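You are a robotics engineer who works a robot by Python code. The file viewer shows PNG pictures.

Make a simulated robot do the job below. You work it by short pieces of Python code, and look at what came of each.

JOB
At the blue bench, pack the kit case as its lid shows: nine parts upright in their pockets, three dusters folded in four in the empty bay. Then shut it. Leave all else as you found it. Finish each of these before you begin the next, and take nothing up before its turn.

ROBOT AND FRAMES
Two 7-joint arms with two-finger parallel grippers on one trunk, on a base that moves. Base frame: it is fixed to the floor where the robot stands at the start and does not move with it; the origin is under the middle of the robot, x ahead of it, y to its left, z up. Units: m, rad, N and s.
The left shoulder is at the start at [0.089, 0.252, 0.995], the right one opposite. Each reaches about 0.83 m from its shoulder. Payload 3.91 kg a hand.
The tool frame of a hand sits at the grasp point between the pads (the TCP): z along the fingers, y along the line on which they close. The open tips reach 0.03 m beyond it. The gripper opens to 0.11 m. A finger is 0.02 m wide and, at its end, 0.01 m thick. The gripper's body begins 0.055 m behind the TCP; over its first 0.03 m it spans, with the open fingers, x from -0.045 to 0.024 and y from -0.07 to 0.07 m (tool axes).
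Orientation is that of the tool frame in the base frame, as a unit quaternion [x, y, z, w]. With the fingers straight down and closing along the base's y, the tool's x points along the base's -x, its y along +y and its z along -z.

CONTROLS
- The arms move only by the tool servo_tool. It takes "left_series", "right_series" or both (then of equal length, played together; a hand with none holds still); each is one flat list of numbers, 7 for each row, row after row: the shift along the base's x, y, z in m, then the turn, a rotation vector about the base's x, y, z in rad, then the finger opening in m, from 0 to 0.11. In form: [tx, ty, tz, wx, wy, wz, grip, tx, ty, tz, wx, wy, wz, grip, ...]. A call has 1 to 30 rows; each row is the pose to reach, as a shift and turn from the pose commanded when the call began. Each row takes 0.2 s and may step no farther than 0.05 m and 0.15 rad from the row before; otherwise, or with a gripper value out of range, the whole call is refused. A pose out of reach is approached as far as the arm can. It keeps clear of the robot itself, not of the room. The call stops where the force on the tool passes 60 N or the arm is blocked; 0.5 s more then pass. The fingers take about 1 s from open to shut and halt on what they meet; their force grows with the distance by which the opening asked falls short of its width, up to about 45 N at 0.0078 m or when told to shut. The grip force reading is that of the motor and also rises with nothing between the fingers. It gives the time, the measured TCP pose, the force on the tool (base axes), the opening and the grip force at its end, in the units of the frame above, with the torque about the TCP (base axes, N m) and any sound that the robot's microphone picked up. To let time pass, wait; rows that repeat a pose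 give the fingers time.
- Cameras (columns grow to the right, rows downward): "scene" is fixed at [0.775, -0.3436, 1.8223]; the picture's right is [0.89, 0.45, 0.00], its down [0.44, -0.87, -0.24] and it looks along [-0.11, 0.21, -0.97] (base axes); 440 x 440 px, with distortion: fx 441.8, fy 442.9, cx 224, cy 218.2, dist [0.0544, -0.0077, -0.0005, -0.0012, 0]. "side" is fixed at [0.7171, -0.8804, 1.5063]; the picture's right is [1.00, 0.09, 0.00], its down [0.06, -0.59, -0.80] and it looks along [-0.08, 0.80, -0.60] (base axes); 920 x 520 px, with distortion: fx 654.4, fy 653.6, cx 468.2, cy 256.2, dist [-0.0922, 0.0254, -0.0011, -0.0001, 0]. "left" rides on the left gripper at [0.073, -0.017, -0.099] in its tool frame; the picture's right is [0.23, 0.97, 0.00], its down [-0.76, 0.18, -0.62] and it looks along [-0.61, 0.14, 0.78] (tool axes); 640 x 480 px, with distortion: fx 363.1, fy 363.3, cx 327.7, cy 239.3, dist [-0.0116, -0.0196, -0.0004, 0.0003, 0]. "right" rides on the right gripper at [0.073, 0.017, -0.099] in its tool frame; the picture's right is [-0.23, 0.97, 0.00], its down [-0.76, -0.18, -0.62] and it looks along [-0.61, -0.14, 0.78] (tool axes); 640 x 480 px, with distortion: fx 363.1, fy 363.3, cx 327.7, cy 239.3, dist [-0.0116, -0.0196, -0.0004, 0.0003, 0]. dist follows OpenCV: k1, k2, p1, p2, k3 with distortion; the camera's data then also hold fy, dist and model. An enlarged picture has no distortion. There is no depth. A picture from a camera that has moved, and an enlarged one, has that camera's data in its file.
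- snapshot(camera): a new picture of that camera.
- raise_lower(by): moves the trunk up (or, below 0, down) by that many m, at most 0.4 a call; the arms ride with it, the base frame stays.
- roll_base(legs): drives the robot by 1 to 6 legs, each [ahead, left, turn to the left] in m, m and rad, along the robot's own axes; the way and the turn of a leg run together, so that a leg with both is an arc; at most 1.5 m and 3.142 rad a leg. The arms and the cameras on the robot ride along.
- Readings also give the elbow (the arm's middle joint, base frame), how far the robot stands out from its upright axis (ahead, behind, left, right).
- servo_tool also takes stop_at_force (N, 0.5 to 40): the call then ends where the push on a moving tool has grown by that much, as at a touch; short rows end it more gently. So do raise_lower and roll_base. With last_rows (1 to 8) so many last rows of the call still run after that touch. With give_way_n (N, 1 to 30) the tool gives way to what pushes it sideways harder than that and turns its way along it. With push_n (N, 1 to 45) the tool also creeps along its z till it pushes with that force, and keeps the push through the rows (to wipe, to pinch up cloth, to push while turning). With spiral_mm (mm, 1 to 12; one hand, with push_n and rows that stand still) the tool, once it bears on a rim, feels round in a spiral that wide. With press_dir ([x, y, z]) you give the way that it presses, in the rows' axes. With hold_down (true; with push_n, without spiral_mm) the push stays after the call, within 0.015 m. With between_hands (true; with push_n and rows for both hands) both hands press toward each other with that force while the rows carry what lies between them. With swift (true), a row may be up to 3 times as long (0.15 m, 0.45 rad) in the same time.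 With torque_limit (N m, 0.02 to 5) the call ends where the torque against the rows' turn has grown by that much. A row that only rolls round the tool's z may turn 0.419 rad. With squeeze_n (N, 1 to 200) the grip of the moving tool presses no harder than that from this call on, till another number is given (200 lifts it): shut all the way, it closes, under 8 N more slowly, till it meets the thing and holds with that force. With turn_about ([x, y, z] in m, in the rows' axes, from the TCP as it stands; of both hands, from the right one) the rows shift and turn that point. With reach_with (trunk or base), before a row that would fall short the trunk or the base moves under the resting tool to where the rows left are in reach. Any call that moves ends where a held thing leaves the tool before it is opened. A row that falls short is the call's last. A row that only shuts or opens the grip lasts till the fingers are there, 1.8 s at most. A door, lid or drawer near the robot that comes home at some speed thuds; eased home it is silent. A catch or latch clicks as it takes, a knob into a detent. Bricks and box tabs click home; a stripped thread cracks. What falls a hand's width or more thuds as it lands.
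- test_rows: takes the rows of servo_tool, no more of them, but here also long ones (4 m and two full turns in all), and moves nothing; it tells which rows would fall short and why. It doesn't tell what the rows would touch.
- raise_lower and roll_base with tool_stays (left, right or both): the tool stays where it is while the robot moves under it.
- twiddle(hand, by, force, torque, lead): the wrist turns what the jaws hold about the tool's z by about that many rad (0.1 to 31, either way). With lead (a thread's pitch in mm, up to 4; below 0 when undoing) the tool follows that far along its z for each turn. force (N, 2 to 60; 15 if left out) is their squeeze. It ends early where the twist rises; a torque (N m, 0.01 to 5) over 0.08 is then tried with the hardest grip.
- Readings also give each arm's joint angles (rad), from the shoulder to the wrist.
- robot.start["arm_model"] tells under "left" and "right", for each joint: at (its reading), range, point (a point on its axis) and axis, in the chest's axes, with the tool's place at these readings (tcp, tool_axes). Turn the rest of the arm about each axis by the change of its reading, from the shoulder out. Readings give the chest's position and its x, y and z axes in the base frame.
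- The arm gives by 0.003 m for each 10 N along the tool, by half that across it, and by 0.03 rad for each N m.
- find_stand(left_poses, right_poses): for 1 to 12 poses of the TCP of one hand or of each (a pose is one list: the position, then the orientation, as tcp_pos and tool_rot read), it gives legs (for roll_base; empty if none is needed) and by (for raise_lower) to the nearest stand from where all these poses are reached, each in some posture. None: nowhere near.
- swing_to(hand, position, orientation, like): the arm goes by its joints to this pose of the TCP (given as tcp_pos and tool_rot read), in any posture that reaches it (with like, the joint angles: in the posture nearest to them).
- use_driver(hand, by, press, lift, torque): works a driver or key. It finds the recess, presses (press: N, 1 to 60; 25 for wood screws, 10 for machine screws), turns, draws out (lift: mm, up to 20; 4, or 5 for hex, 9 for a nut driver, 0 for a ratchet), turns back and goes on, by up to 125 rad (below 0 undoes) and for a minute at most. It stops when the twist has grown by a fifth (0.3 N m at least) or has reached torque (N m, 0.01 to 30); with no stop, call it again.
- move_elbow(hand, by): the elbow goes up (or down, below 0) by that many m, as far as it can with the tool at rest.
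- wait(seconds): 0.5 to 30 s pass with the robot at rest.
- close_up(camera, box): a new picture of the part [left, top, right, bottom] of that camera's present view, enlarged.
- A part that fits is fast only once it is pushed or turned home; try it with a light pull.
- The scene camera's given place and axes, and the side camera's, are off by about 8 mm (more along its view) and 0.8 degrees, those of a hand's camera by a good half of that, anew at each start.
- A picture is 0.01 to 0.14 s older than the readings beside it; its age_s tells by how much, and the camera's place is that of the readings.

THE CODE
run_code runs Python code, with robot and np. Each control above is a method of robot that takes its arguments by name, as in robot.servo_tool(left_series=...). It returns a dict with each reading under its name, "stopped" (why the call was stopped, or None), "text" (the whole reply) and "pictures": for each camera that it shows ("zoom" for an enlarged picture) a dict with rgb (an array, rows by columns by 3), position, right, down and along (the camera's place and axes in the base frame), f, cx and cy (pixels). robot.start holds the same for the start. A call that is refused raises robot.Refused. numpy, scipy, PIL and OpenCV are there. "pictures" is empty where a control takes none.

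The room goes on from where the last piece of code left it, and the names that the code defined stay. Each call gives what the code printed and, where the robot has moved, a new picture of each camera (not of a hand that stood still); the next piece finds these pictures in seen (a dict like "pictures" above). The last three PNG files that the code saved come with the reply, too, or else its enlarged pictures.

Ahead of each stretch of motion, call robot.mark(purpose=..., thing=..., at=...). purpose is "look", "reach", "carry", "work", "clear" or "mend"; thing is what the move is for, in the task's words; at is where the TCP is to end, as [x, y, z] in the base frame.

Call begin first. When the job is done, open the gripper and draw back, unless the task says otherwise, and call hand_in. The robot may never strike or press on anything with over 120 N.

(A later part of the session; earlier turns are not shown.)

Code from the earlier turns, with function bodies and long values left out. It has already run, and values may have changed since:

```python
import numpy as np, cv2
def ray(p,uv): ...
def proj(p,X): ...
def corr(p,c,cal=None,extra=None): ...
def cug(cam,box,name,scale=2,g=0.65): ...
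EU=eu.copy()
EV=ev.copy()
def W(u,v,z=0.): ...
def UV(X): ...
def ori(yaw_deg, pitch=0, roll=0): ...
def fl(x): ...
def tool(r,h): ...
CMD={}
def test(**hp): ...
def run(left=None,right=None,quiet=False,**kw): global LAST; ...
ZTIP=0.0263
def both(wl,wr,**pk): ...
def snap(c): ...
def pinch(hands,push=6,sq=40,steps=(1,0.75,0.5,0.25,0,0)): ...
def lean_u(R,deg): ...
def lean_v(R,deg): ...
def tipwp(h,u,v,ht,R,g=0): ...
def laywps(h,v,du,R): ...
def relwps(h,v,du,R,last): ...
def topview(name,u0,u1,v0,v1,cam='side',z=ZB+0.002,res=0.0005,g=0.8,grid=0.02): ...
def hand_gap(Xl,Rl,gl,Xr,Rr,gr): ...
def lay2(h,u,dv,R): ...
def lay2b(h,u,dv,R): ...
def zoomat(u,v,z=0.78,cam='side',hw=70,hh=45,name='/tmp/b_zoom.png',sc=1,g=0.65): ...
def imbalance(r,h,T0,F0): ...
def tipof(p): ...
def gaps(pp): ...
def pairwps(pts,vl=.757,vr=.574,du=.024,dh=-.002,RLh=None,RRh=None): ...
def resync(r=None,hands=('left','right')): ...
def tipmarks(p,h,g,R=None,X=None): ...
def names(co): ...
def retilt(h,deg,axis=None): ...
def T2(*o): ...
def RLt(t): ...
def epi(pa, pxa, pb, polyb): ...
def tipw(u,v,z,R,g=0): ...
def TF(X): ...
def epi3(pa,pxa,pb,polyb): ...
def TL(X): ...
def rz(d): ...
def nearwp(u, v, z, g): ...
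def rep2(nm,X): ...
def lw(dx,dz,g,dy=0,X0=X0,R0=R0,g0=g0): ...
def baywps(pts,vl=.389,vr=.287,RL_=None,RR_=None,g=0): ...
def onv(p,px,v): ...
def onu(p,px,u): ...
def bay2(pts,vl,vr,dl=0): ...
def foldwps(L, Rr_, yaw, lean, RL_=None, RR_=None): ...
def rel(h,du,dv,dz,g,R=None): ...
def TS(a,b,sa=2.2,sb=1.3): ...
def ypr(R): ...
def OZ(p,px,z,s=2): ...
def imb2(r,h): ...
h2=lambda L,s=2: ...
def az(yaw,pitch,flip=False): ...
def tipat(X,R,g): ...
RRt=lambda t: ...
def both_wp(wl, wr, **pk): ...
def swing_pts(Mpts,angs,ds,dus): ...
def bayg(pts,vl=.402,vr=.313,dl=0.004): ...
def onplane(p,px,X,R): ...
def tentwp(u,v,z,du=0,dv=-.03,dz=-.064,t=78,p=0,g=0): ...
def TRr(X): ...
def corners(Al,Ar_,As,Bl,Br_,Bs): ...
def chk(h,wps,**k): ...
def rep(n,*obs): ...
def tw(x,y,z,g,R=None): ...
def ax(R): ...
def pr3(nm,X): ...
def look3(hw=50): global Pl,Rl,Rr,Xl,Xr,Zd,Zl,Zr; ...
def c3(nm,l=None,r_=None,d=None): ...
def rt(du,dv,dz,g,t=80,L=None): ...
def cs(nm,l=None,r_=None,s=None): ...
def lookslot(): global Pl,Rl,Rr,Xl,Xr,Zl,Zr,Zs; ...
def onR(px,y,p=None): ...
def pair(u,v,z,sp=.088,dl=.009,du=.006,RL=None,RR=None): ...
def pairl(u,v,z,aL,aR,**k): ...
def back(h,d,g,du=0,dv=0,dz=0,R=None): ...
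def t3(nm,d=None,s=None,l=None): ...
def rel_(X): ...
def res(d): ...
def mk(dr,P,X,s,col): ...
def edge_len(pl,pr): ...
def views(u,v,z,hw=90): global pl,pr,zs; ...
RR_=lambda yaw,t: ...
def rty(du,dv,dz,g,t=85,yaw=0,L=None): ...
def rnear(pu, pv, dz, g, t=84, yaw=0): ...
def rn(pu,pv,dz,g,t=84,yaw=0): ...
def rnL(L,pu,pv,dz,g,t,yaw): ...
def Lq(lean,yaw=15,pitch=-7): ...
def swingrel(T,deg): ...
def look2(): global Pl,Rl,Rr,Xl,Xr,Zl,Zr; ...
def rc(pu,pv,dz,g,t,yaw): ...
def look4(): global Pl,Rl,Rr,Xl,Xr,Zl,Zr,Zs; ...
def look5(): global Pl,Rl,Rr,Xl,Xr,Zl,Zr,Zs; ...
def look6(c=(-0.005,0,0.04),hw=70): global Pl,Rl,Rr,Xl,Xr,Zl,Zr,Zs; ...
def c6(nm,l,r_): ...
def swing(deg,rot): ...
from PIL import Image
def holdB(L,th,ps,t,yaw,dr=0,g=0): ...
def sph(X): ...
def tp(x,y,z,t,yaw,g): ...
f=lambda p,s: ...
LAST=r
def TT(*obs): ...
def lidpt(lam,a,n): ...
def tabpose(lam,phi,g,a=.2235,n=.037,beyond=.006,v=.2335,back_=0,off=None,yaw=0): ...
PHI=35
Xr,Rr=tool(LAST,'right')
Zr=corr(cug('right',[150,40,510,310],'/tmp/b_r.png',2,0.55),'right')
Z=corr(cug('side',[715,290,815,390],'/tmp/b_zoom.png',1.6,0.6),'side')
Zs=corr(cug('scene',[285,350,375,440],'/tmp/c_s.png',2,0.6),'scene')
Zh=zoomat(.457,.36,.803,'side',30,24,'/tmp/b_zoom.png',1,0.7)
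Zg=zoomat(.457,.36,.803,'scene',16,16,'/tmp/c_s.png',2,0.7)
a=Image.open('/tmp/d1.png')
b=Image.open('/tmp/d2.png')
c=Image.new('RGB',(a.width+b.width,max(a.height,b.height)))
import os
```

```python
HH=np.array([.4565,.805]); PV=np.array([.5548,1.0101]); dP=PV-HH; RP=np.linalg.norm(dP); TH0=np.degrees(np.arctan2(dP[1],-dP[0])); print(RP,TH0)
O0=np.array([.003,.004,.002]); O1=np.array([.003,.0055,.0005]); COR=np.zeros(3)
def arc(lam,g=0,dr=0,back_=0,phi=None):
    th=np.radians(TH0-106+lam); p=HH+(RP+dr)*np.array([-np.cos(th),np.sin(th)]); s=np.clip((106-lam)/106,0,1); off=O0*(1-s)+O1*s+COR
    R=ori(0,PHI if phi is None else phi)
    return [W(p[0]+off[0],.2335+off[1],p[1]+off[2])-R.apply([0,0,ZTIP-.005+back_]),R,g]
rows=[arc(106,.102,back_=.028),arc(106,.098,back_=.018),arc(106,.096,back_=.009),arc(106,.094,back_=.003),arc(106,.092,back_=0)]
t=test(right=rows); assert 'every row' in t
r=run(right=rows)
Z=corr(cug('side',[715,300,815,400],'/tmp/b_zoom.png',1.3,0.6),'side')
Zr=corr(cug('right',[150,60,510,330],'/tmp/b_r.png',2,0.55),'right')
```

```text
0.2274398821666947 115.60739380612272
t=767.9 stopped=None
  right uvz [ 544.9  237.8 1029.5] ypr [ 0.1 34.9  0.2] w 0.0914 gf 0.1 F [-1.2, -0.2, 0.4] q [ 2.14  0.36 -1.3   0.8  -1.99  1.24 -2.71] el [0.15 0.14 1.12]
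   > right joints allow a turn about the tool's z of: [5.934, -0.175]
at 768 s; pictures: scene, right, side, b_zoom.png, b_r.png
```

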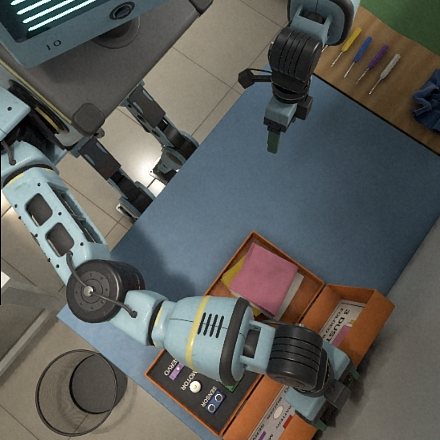

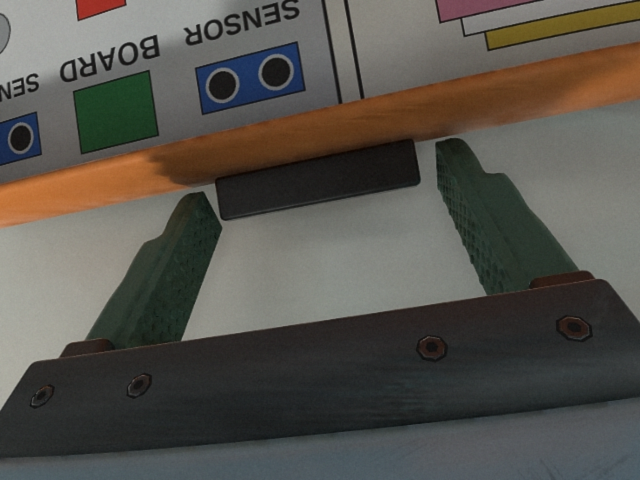

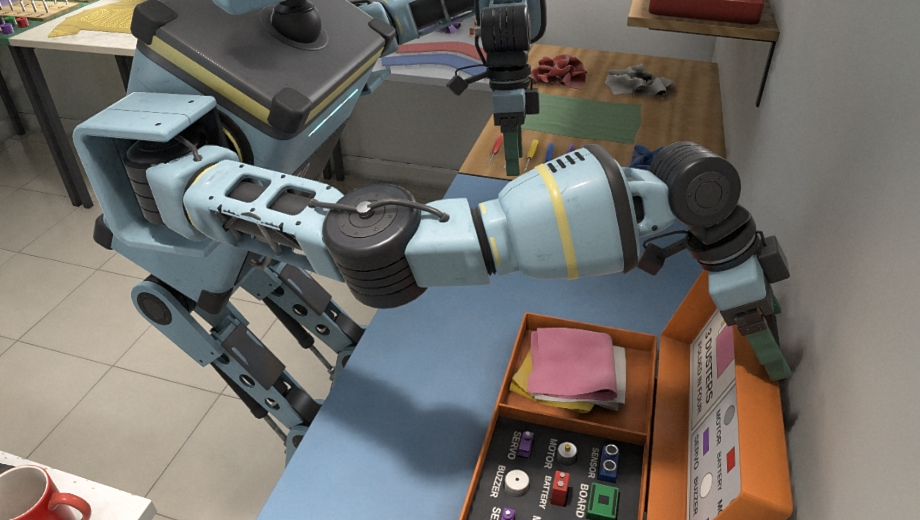

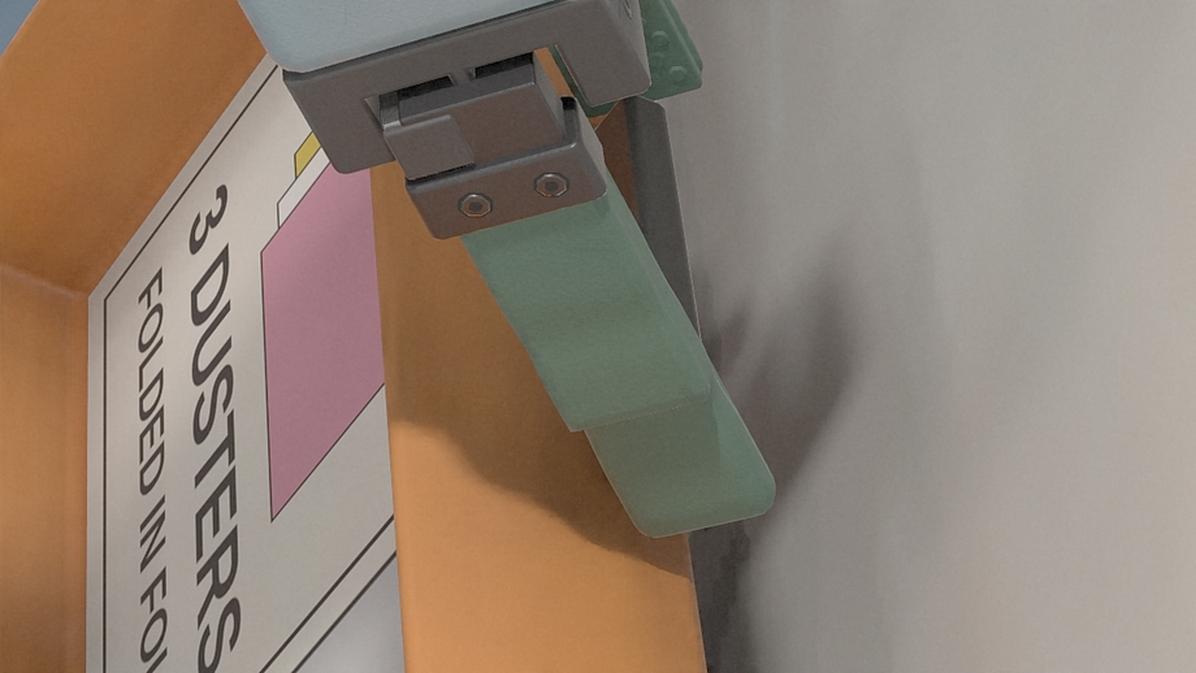

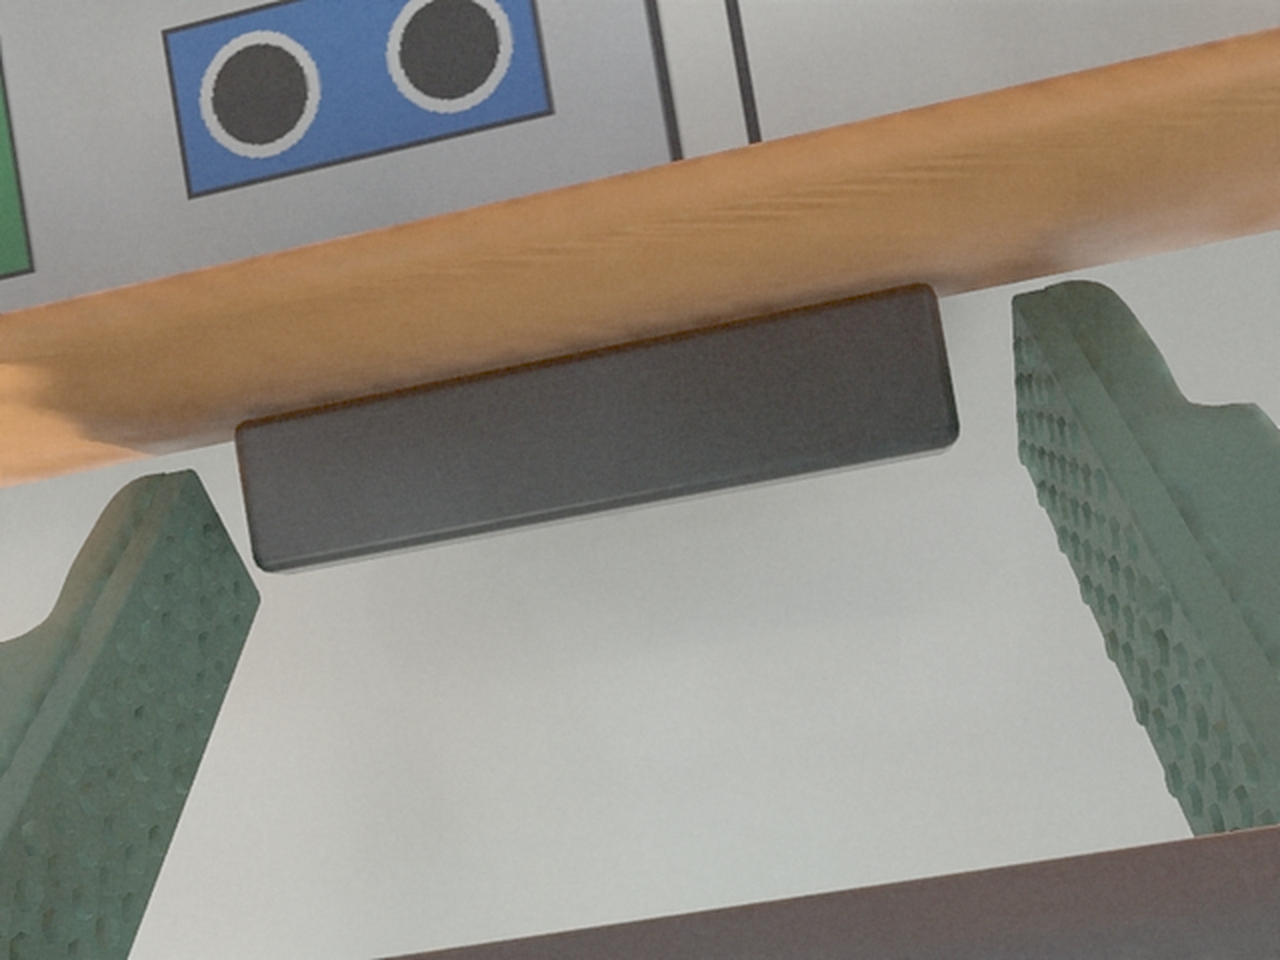

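```python
COR=np.array([0,-.0011,0]); RP-=.001
r=run(right=[arc(106,.085),arc(106,0),arc(106,0),arc(106,0),arc(106,0),arc(106,0)],squeeze_n=14)
assert .074<r['right_gripper_width']<.083
lams=[105,102.5,98.5,93.5,88,82.5,77,72,68,65.5,64.5]
rows=[arc(l) for l in lams]; t=test(right=rows); assert 'every row' in t
robot.mark(purpose='work',thing='shut the lid',at=fl(arc(0)[0]))
r=run(right=rows)
print(r['text'])
Zr=corr(cug('right',[150,60,510,330],'/tmp/b_r.png',2,0.55),'right')
```

```text
t=770.0 stopped=None
  right uvz [ 544.3  236.7 1028.9] ypr [ 0.1 34.9  0.2] w 0.0801 gf 13.7 F [-3.0, 1.7, 0.5] q [ 2.14  0.37 -1.3   0.8  -1.99  1.24 -2.72] el [0.15 0.14 1.12]
   > right joints allow a turn about the tool's z of: [5.934, -0.175]
t=772.7 stopped=None
  right uvz [ 383.6  234.7 1042.6] ypr [-0.7 35.3  0.4] w 0.0798 gf 13.1 F [-2.5, -4.3, 2.6] q [ 2.1   0.81 -1.28  1.75 -2.    1.48 -2.23] el [0.08 0.01 1.11]
   > right joints allow a turn about the tool's z of: [5.76, -0.698]
clock: 772.7
left_tcp_pos: [0.698, 0.0784, 0.9962]
left_tool_rot: [0.013, 0.995, -0.087, 0.057]
left_contact_force: [-0.2, 0.1, -0.1]
left_wrist_torque: [0.0, -0.03, -0.03]
left_gripper_width: 0.0808
left_finger_force: 0.0
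left_joint angles: [2.424, 0.71, -1.655, 2.155, -1.41, 1.375, -1.543]
left_elbow: [0.661, 0.42, 1.1807]
right_tcp_pos: [0.8272, -0.3198, 1.0426]
right_tool_rot: [0.09, 0.949, -0.026, 0.302]
right_contact_force: [-2.5, -4.3, 2.6]
right_wrist_torque: [0.18, -0.21, -0.14]
right_gripper_width: 0.0798
right_finger_force: 13.1
right_joint angles: [2.105, 0.812, -1.279, 1.754, -1.998, 1.485, -2.234]
right_elbow: [0.488, -0.4841, 1.107]
right joints allow a turn about the tool's z of: [5.76, -0.698]
trunk travel left (down, up): [-0.361, 0.153]
robot x, y, heading: [0.2578, 0.0384, -0.186]
stands out: [0.65, 0.3, 0.51, 0.55]
chest position: [0.3097, 0.0297, 1.1059]
chest axes: [[0.8517, -0.1549, -0.5006], [0.1791, 0.9838, 0.0004], [0.4925, -0.09, 0.8657]]
at 773 s; pictures: scene, right, side, b_r.png
```

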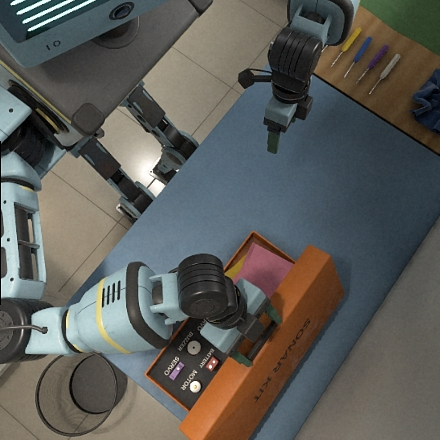

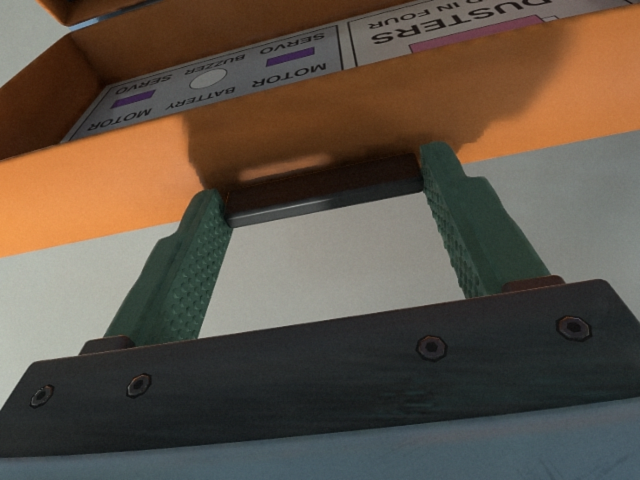

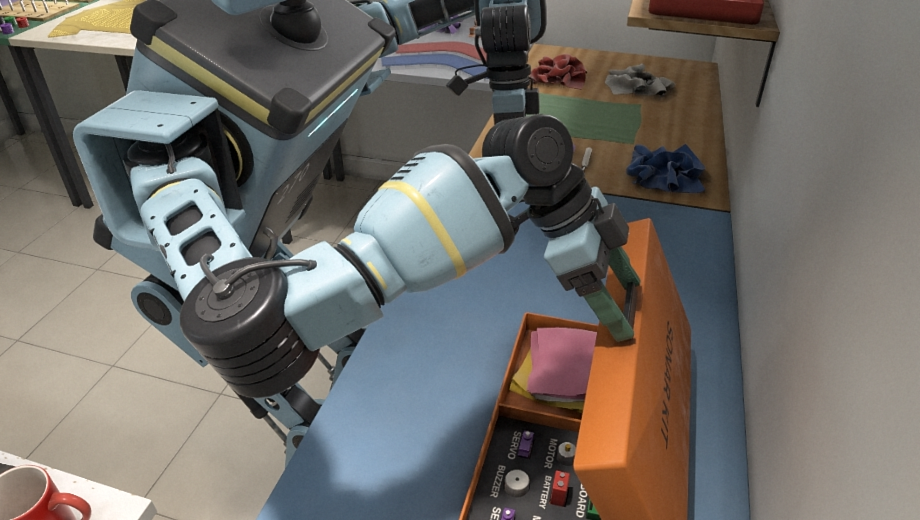

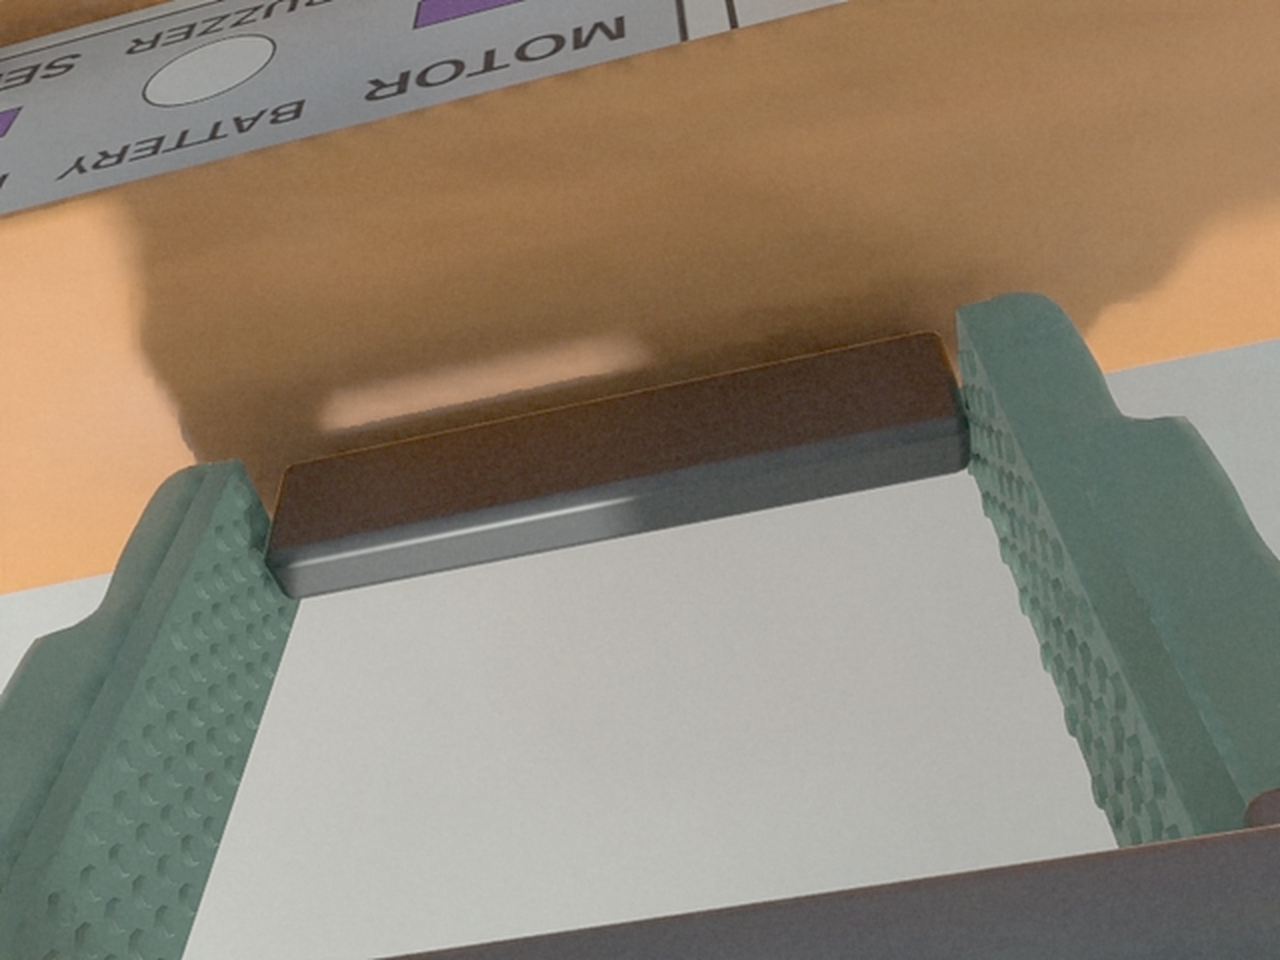

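```python
def onpad(px,y):
    Xr,Rr=tool(LAST,'right'); o,v=ray(Zr,f(px,2)); o=Rr.inv().apply(o-Xr); v=Rr.inv().apply(v); P=o+v*(y-o[1])/v[1]; return np.round(P*1000,1)
for nm,px,y in (('pad corner -',(238,460),-.04),('tab top front -',(266,562),-.04),('tab top back -',(292,598),-.04),('tab base front -',(288,466),-.04),('pad corner +',(957,310),.04),('tab top front +',(967,418),.04),('tab top back +',(968,468),.04)):
    print(nm,onpad(px,y))
F=np.array(r['right_contact_force']); print(F@EU,F@EV,F[2])
Ze2=zoomat(.25,.43,.80,'scene',12,12,'/tmp/d2.png',1,0.7)
```

```text
pad corner - [ 11.5 -40.   23.2]
tab top front - [  0.9 -40.   18.2]
tab top back - [ -5.6 -40.   20. ]
tab base front - [  3.6 -40.   34.5]
pad corner + [ 6.7 40.  32.6]
tab top front + [-6.3 40.  31.6]
tab top back + [-14.5  40.   33.8]
-1.6949204233825312 -4.676242589772347 2.6
at 773 s; pictures: d2.png
```

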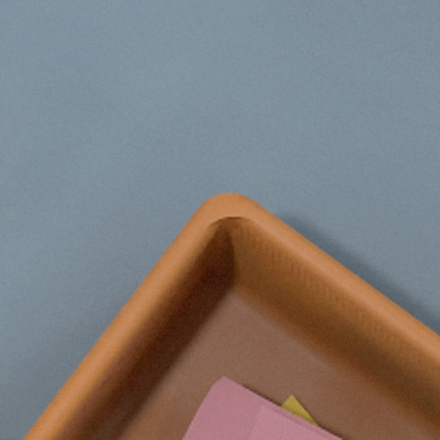

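```python
rows=[]
for l,dr,cv,ph in ((63,-.0007,-.0015,35),(59.5,-.0015,-.002,35.3),(54.5,-.0023,-.0024,35.7),(49,-.003,-.0026,36),(43.5,-.003,-.0028,36.4),(38,-.003,-.003,36.8),(32.5,-.003,-.003,37.2),(27.5,-.003,-.003,37.6),(23.5,-.003,-.003,38),(21,-.003,-.003,38),(20,-.003,-.003,38)):
    COR=np.array([0,cv,0]); rows.append(arc(l,dr=dr,phi=ph))
t=test(right=rows); print(t); assert 'every row' in t
r=run(right=rows)
F=np.array(r['right_contact_force']); print(F@EU,F@EV,F[2],r['right_wrist_torque'])
Zr=corr(cug('right',[150,60,510,330],'/tmp/b_r.png',2,0.55),'right')
Z=zoomat(.27,.24,.86,'side',75,75,'/tmp/b_zoom.png',1.3,0.7)
```

```text
every row is in reach
t=775.2 stopped=None
  right uvz [248.9 234.2 933. ] ypr [-0.4 37.9  0.3] w 0.0801 gf 13.7 F [-3.5, -1.6, 0.7] q [ 1.87  1.09 -1.38  2.35 -2.28  1.43 -1.87] el [ 0.01 -0.05  1.06]
   > right joints allow a turn about the tool's z of: [5.585, -1.222]
-3.1594214565260064 -2.1972837914213748 0.7 [0.18, -0.17, -0.14]
at 775 s; pictures: scene, right, side, b_r.png, b_zoom.png
```

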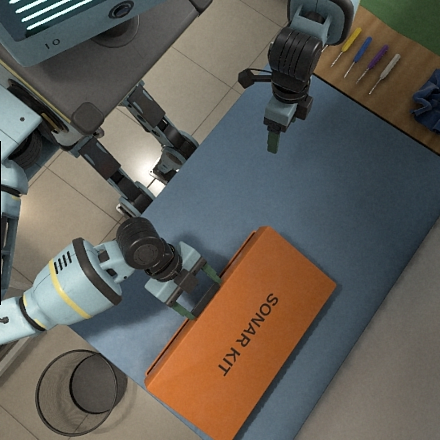

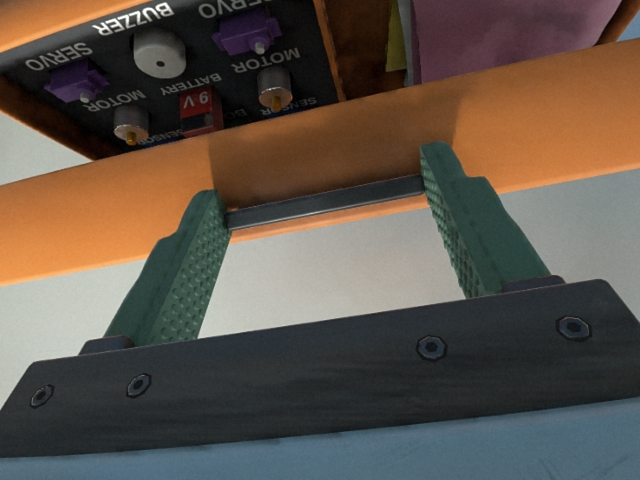

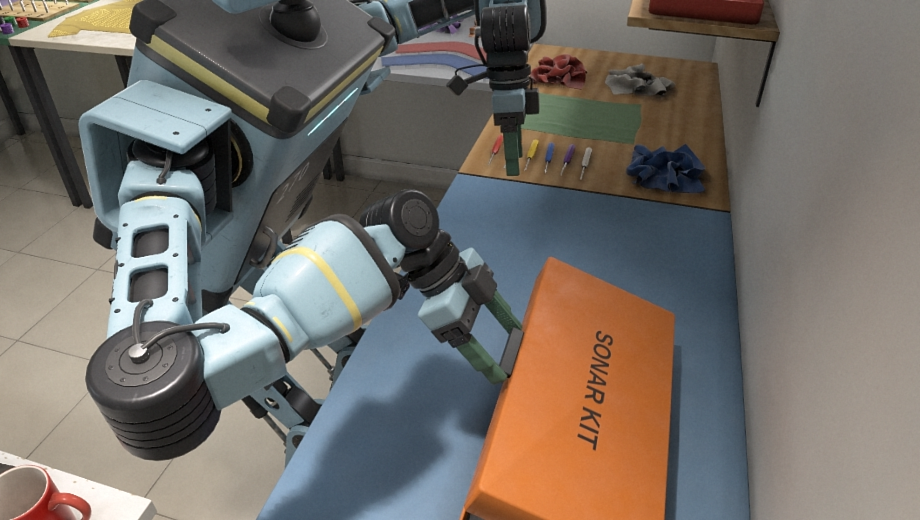

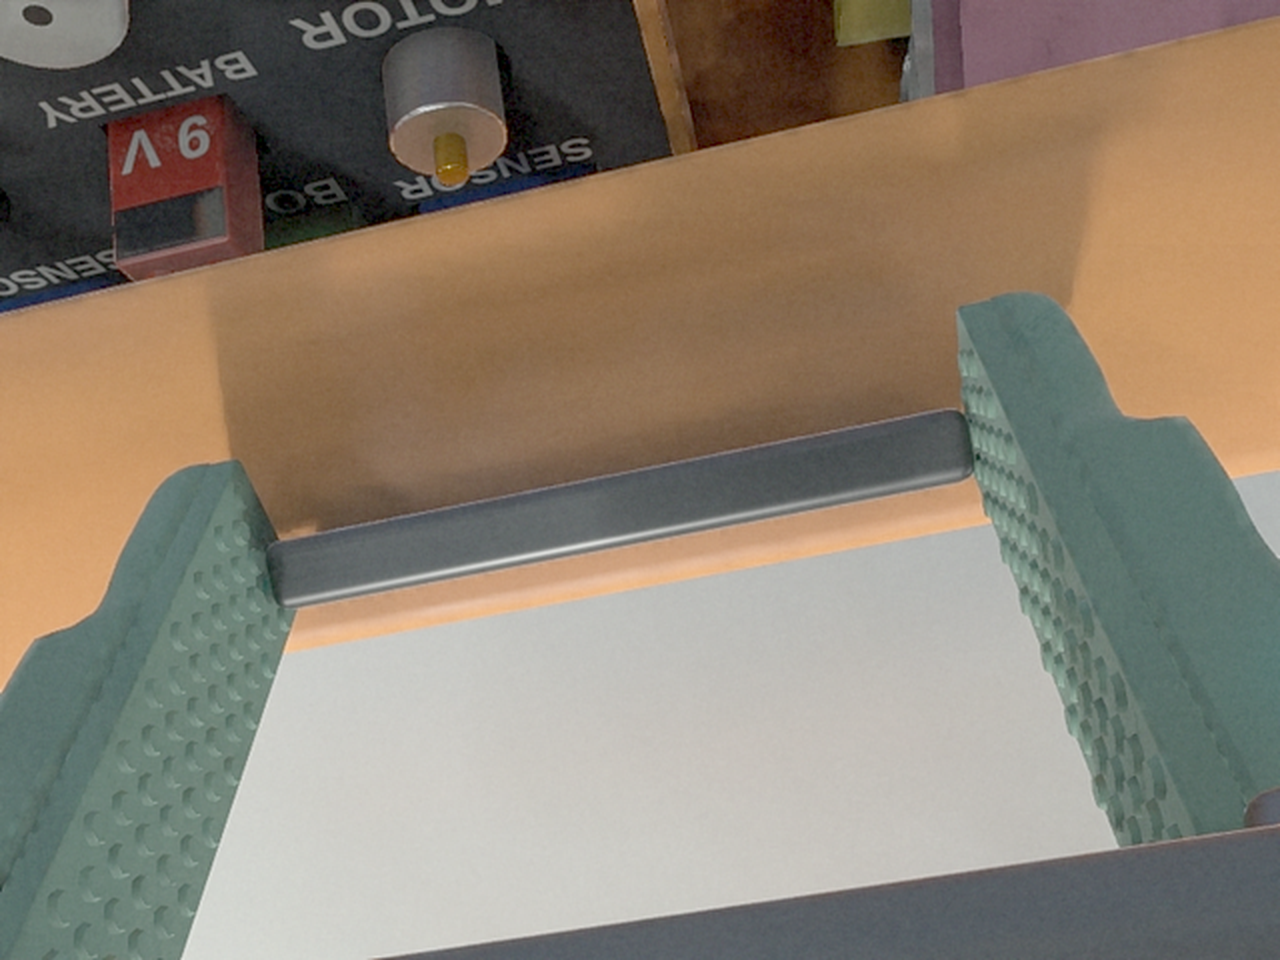

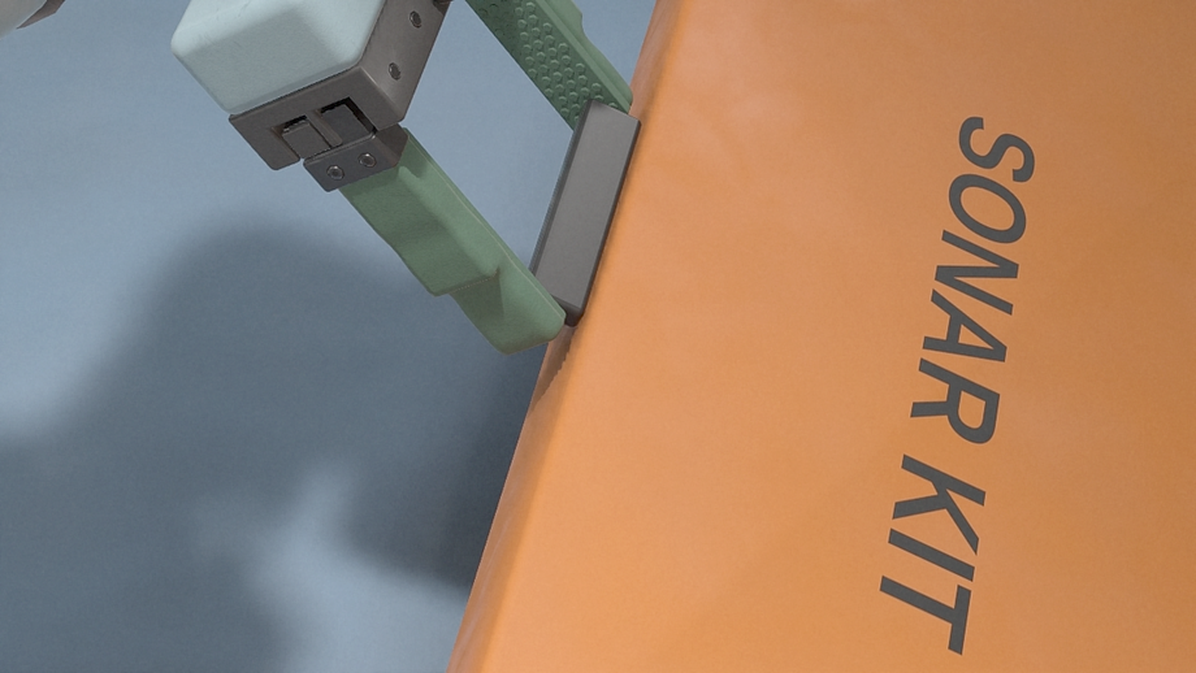

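```python
COR=np.array([0,-.0033,0])
rows=[arc(l,dr=-.0025,phi=38) for l in (18.5,15.5,12,9,7)]
r=run(right=rows)
rows=[arc(l,dr=-.002,phi=38) for l in (6,5,4,3,2,1,0,-1,-2,-3)]
t=test(right=rows); print(t); assert 'every row' in t
r=run(right=rows,stop_at_force=8)
F=np.array(r['right_contact_force']); print(F@EU,F@EV,F[2],r['right_wrist_torque']); print(r['text'][:300])
print([np.round(UV(arc(l,dr=-.002,phi=38)[0])*1000,1) for l in (2,0,-2)])
Zr=corr(cug('right',[60,0,600,330],'/tmp/b_r.png',2,0.55),'right')
Z=zoomat(.30,.20,.81,'side',100,75,'/tmp/b_zoom.png',1.3,0.7)
```

```text
t=776.7 stopped=None
  right uvz [229.9 234.7 886.3] ypr [-0.4 38.1  0.1] w 0.0798 gf 13.0 F [-2.8, -2.5, -0.3] q [ 1.76  1.11 -1.44  2.4  -2.44  1.39 -1.8 ] el [-0.   -0.05  1.04]
   > right joints allow a turn about the tool's z of: [5.585, -1.571]
every row is in reach
t=778.7 stopped=stopped in row 8 (right hand): the force on the tool changed by as much as was asked; the commanded pose now lies on the row's line, as far along as the tool got
  right uvz [225.4 234.7 868.3] ypr [-0.3 38.6 -0.1] w 0.0798 gf 13.3 F [-2.6, -2.9, 3.6] q [ 1.71  1.11 -1.46  2.4  -2.51  1.37 -1.77] el [-0.01 -0.05  1.03]
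   > right joints allow a turn about the tool's z of: [5.585, -1.396] | stopped in row 8 (right hand): the force on the tool changed by as much as was asked; the commanded pose now lies on the row's line, as far along as the tool got
-2.042452457937427 -3.316381756834603 3.6 [0.03, -0.24, 0.04]
clock: 778.7
left_tcp_pos: [0.6978, 0.0787, 0.9962]
left_tool_rot: [0.013, 0.995, -0.087, 0.057]
left_contact_force: [0.0, 0.1, -0.2]
left_wrist_torque: [-0.01, -0.01, -0.04]
left_gripper_width: 0.0808
left_finger_force: 0.1
left_joint angles: [2.421, 0.71, -1.656, 2.155, -1.414, 1.374, -1.543]
left
[array([226.5, 235.7, 867.5]), array([225.1, 235.7, 859.7]), array([223.9, 235.7, 852. ])]
at 779 s; pictures: scene, right, side, b_r.png, b_zoom.png
```

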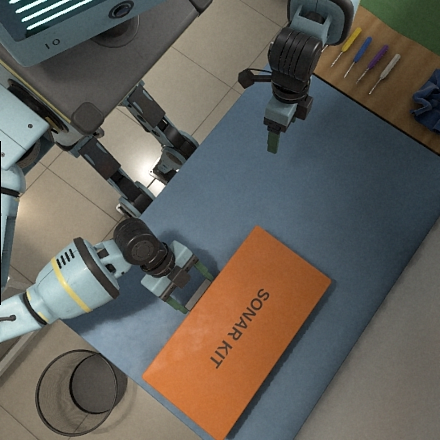

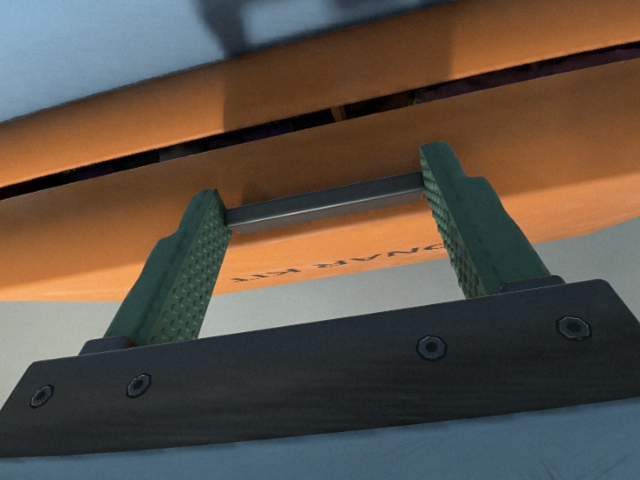

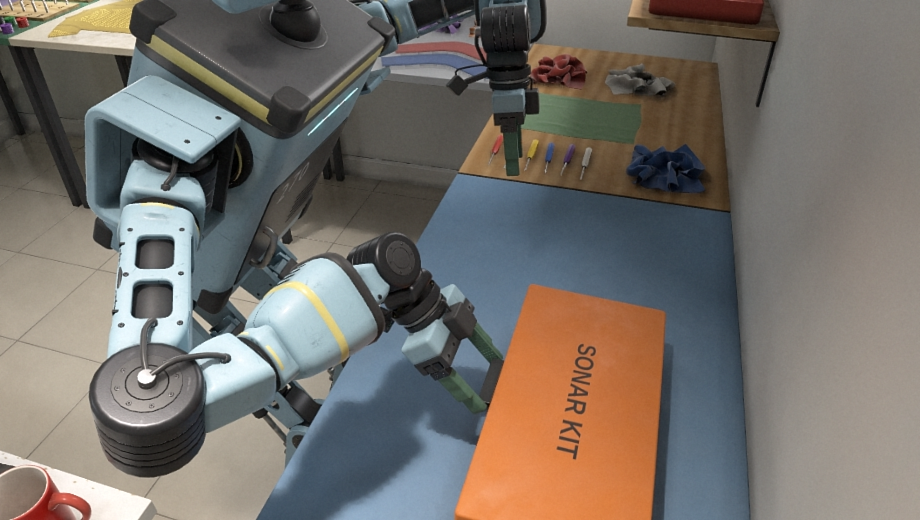

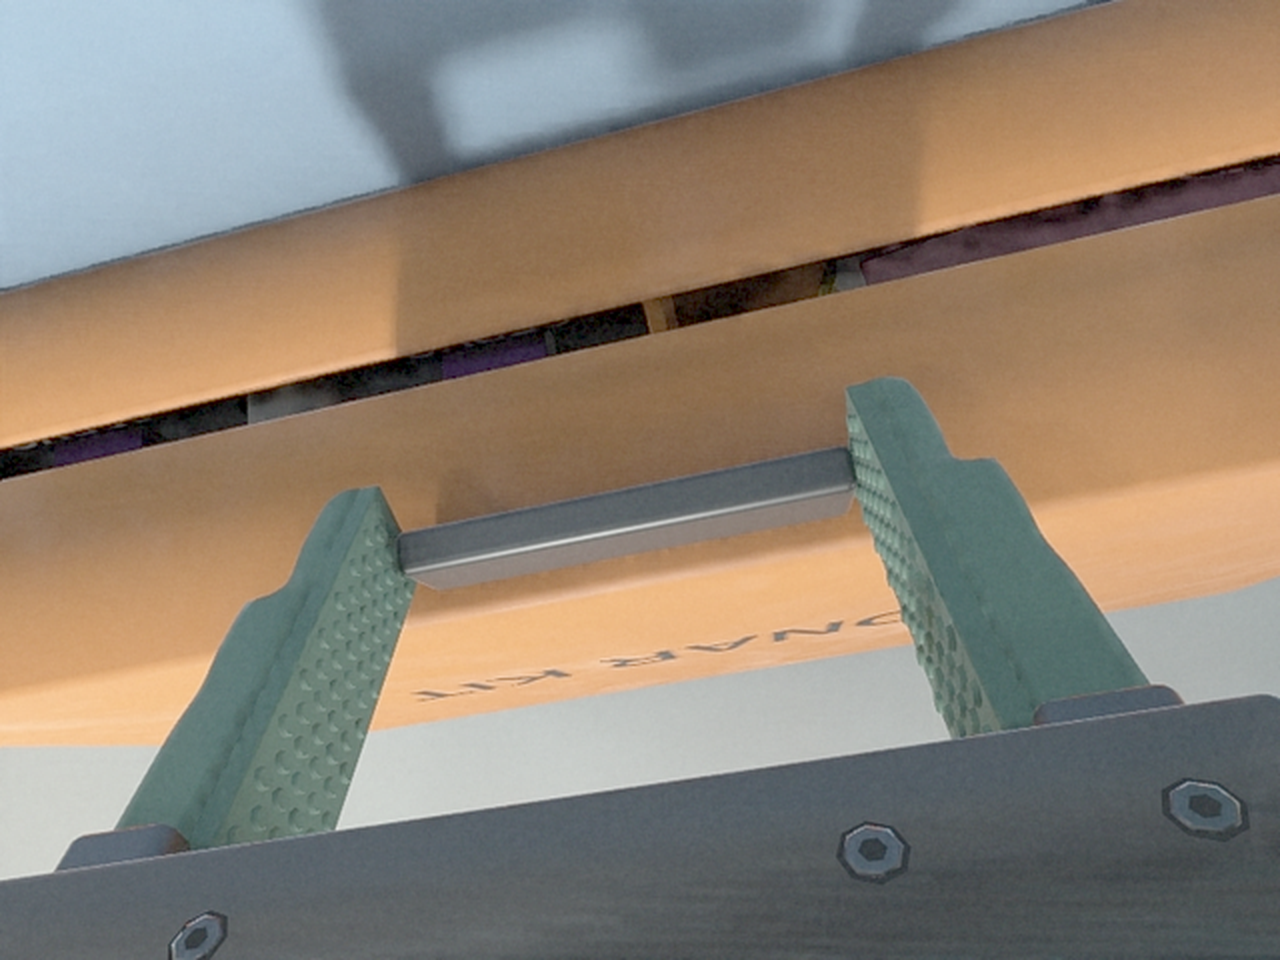

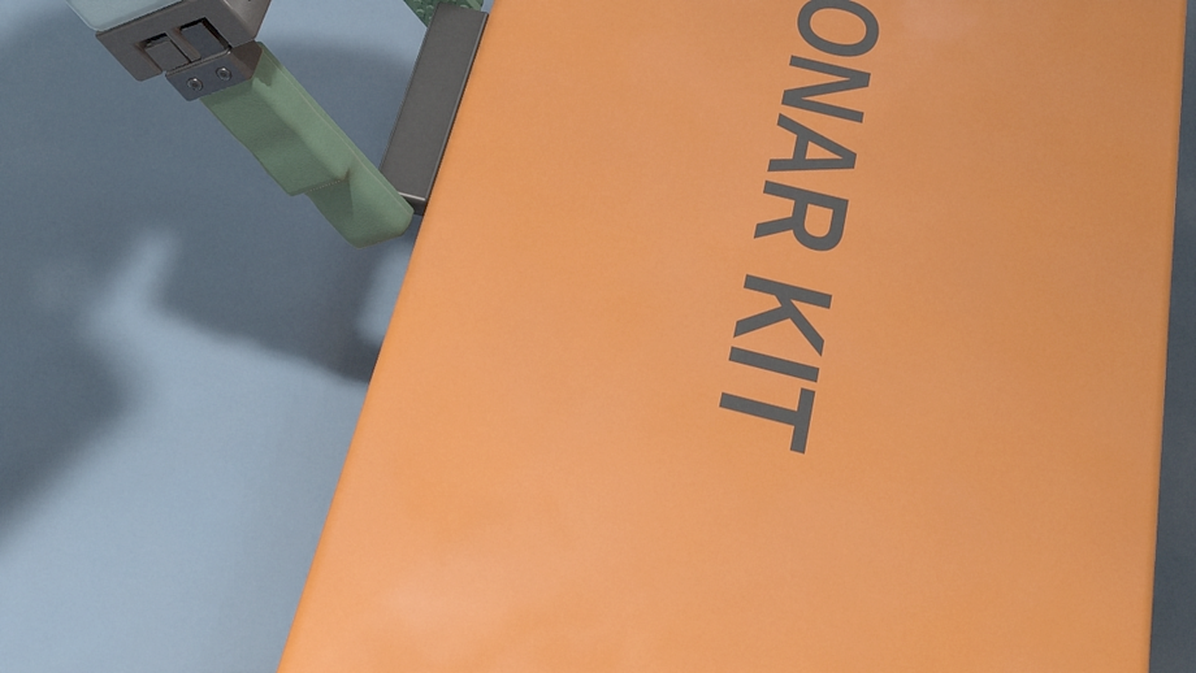

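```python
X0,R0=tool(LAST,'right'); R0=ori(0,38); X0=CMD['right'][0].copy(); print(UV(X0))
robot.mark(purpose='work',thing='press the lid home',at=fl(X0+np.array([0,0,-.009])))
r=run(right=[[X0,R0,0],[X0,R0,0]],squeeze_n=200)
dirn=-.16*EU+np.array([0,0,-.987])
rows=[[X0+dirn*d,R0,0] for d in np.arange(1,17)*.0013]
r=run(right=rows,stop_at_force=36)
F=np.array(r['right_contact_force']); print(F@EU,F@EV,F[2],r['right_wrist_torque']); print([l for l in r['text'].split('\n') if not l.startswith(('left_','right_'))])
Zr=corr(cug('right',[60,0,600,330],'/tmp/b_r.png',2,0.55),'right')
```

```text
[0.2254 0.2347 0.8683]
t=779.4 stopped=None
  right uvz [225.4 234.7 868.3] ypr [-0.3 38.2  0. ] w 0.0798 gf 44.9 F [-2.8, -3.6, 4.1] q [ 1.71  1.11 -1.46  2.4  -2.5   1.37 -1.78] el [-0.01 -0.05  1.03]
   > right joints allow a turn about the tool's z of: [5.585, -1.745]
t=782.8 stopped=None
  right uvz [224.  234.7 859.2] ypr [-0.3 39.1 -0. ] w 0.0798 gf 44.6 F [-1.6, -5.6, 27.0] q [ 1.68  1.11 -1.47  2.39 -2.56  1.35 -1.76] el [-0.01 -0.05  1.03]
   heard click
   > right joints allow a turn about the tool's z of: [5.585, -1.745] | heard: click
-0.577951424793952 -5.795340555185574 27.0 [-0.1, -0.4, -0.19]
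['clock: 782.8', "right joints allow a turn about the tool's z of: [5.585, -1.745]", 'trunk travel left (down, up): [-0.362, 0.152]', 'robot x, y, heading: [0.2578, 0.0384, -0.186]', 'stands out: [0.49, 0.3, 0.51, 0.6]', 'chest position: [0.3083, 0.0303, 1.1076]', 'chest axes: [[0.8532, -0.1555, -0.4979], [0.1792, 0.9838, -0.0003], [0.4899, -0.089, 0.8672]]', 'heard: click']
at 783 s; pictures: scene, right, side, b_r.png
```

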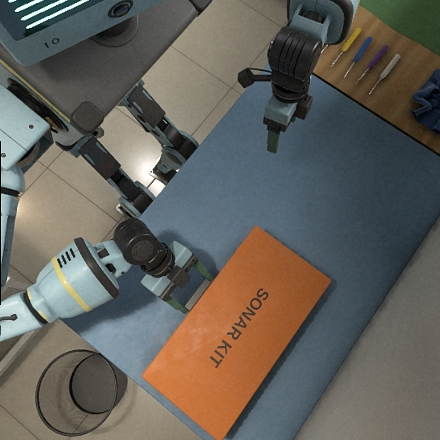

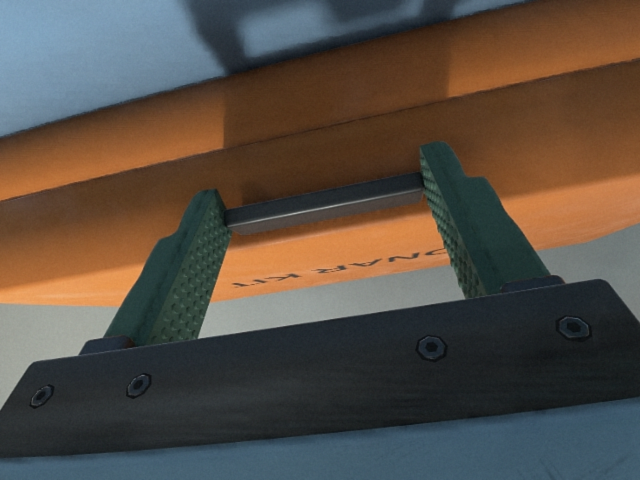

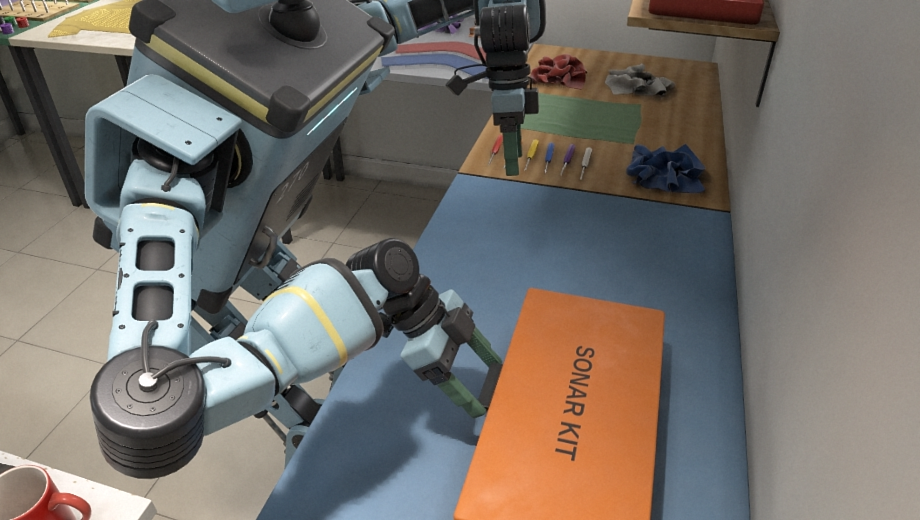

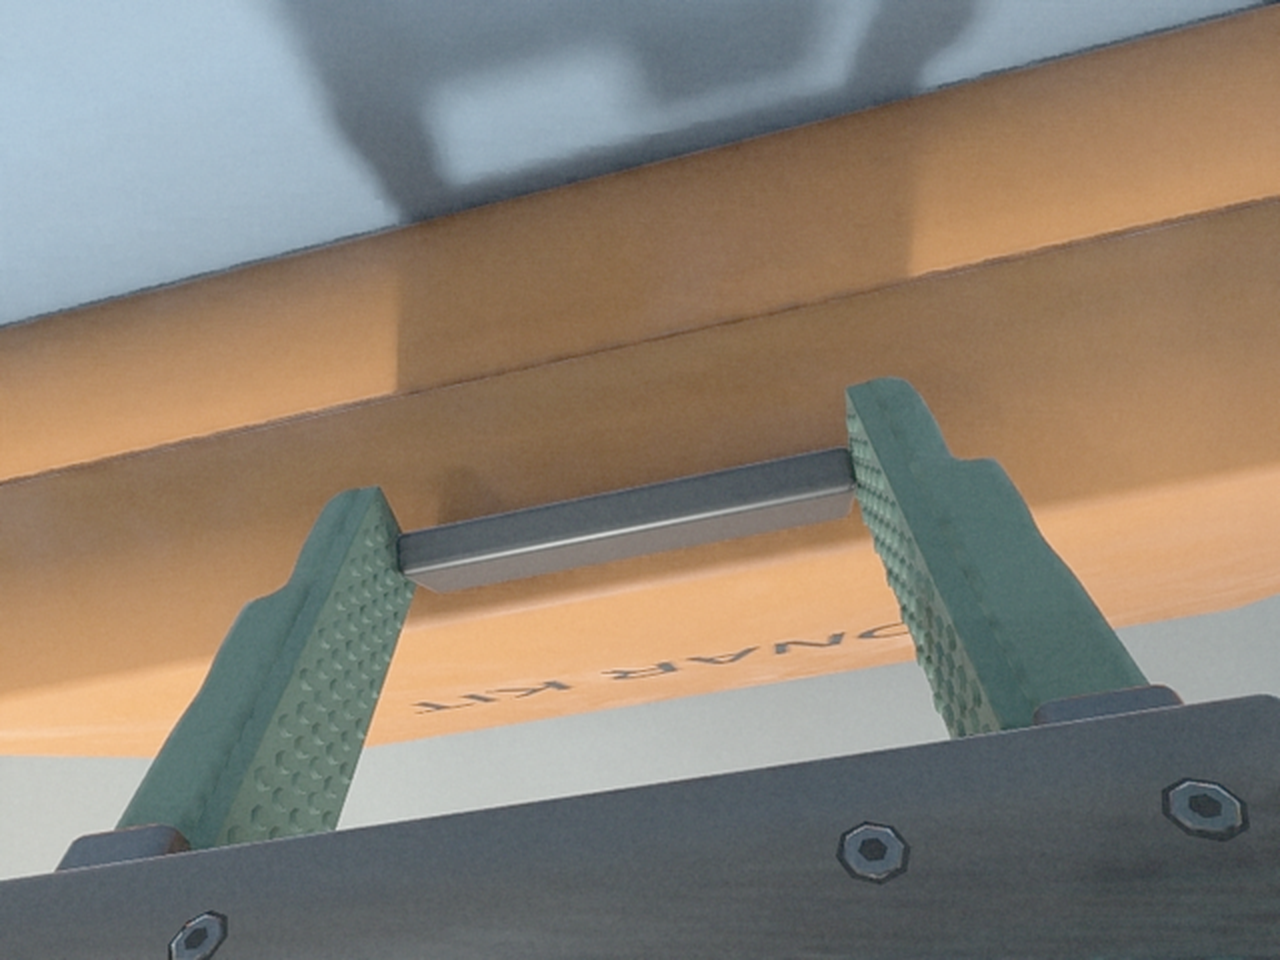

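```python
CMD['right']=[rows[-1][0].copy(),R0,0]
Xm=tool(LAST,'right')[0]; print(UV(CMD['right'][0]),UV(Xm))
Xc=CMD['right'][0]; Xe=Xm+np.array([0,0,.0012])
robot.mark(purpose='work',thing='check that the lid holds',at=fl(Xe))
r=run(right=[[Xc+(Xe-Xc)*s,R0,0] for s in (.3,.65,.88,1,1)])
F=np.array(r['right_contact_force']); print(F@EU,F@EV,F[2])
Zr=corr(cug('right',[60,0,600,330],'/tmp/b_r.png',2,0.55),'right')
```

```text
[0.2221 0.2347 0.8478] [0.224  0.2347 0.8592]
t=783.9 stopped=None
  right uvz [224.2 234.8 859.5] ypr [-0.3 38.2  0. ] w 0.0798 gf 44.2 F [-1.1, -1.8, 2.1] q [ 1.69  1.11 -1.46  2.39 -2.53  1.36 -1.77] el [-0.01 -0.05  1.03]
   > right joints allow a turn about the tool's z of: [5.585, -1.745]
-0.7621362585663053 -1.96701507960121 2.1
at 784 s; pictures: scene, side, b_r.png
```

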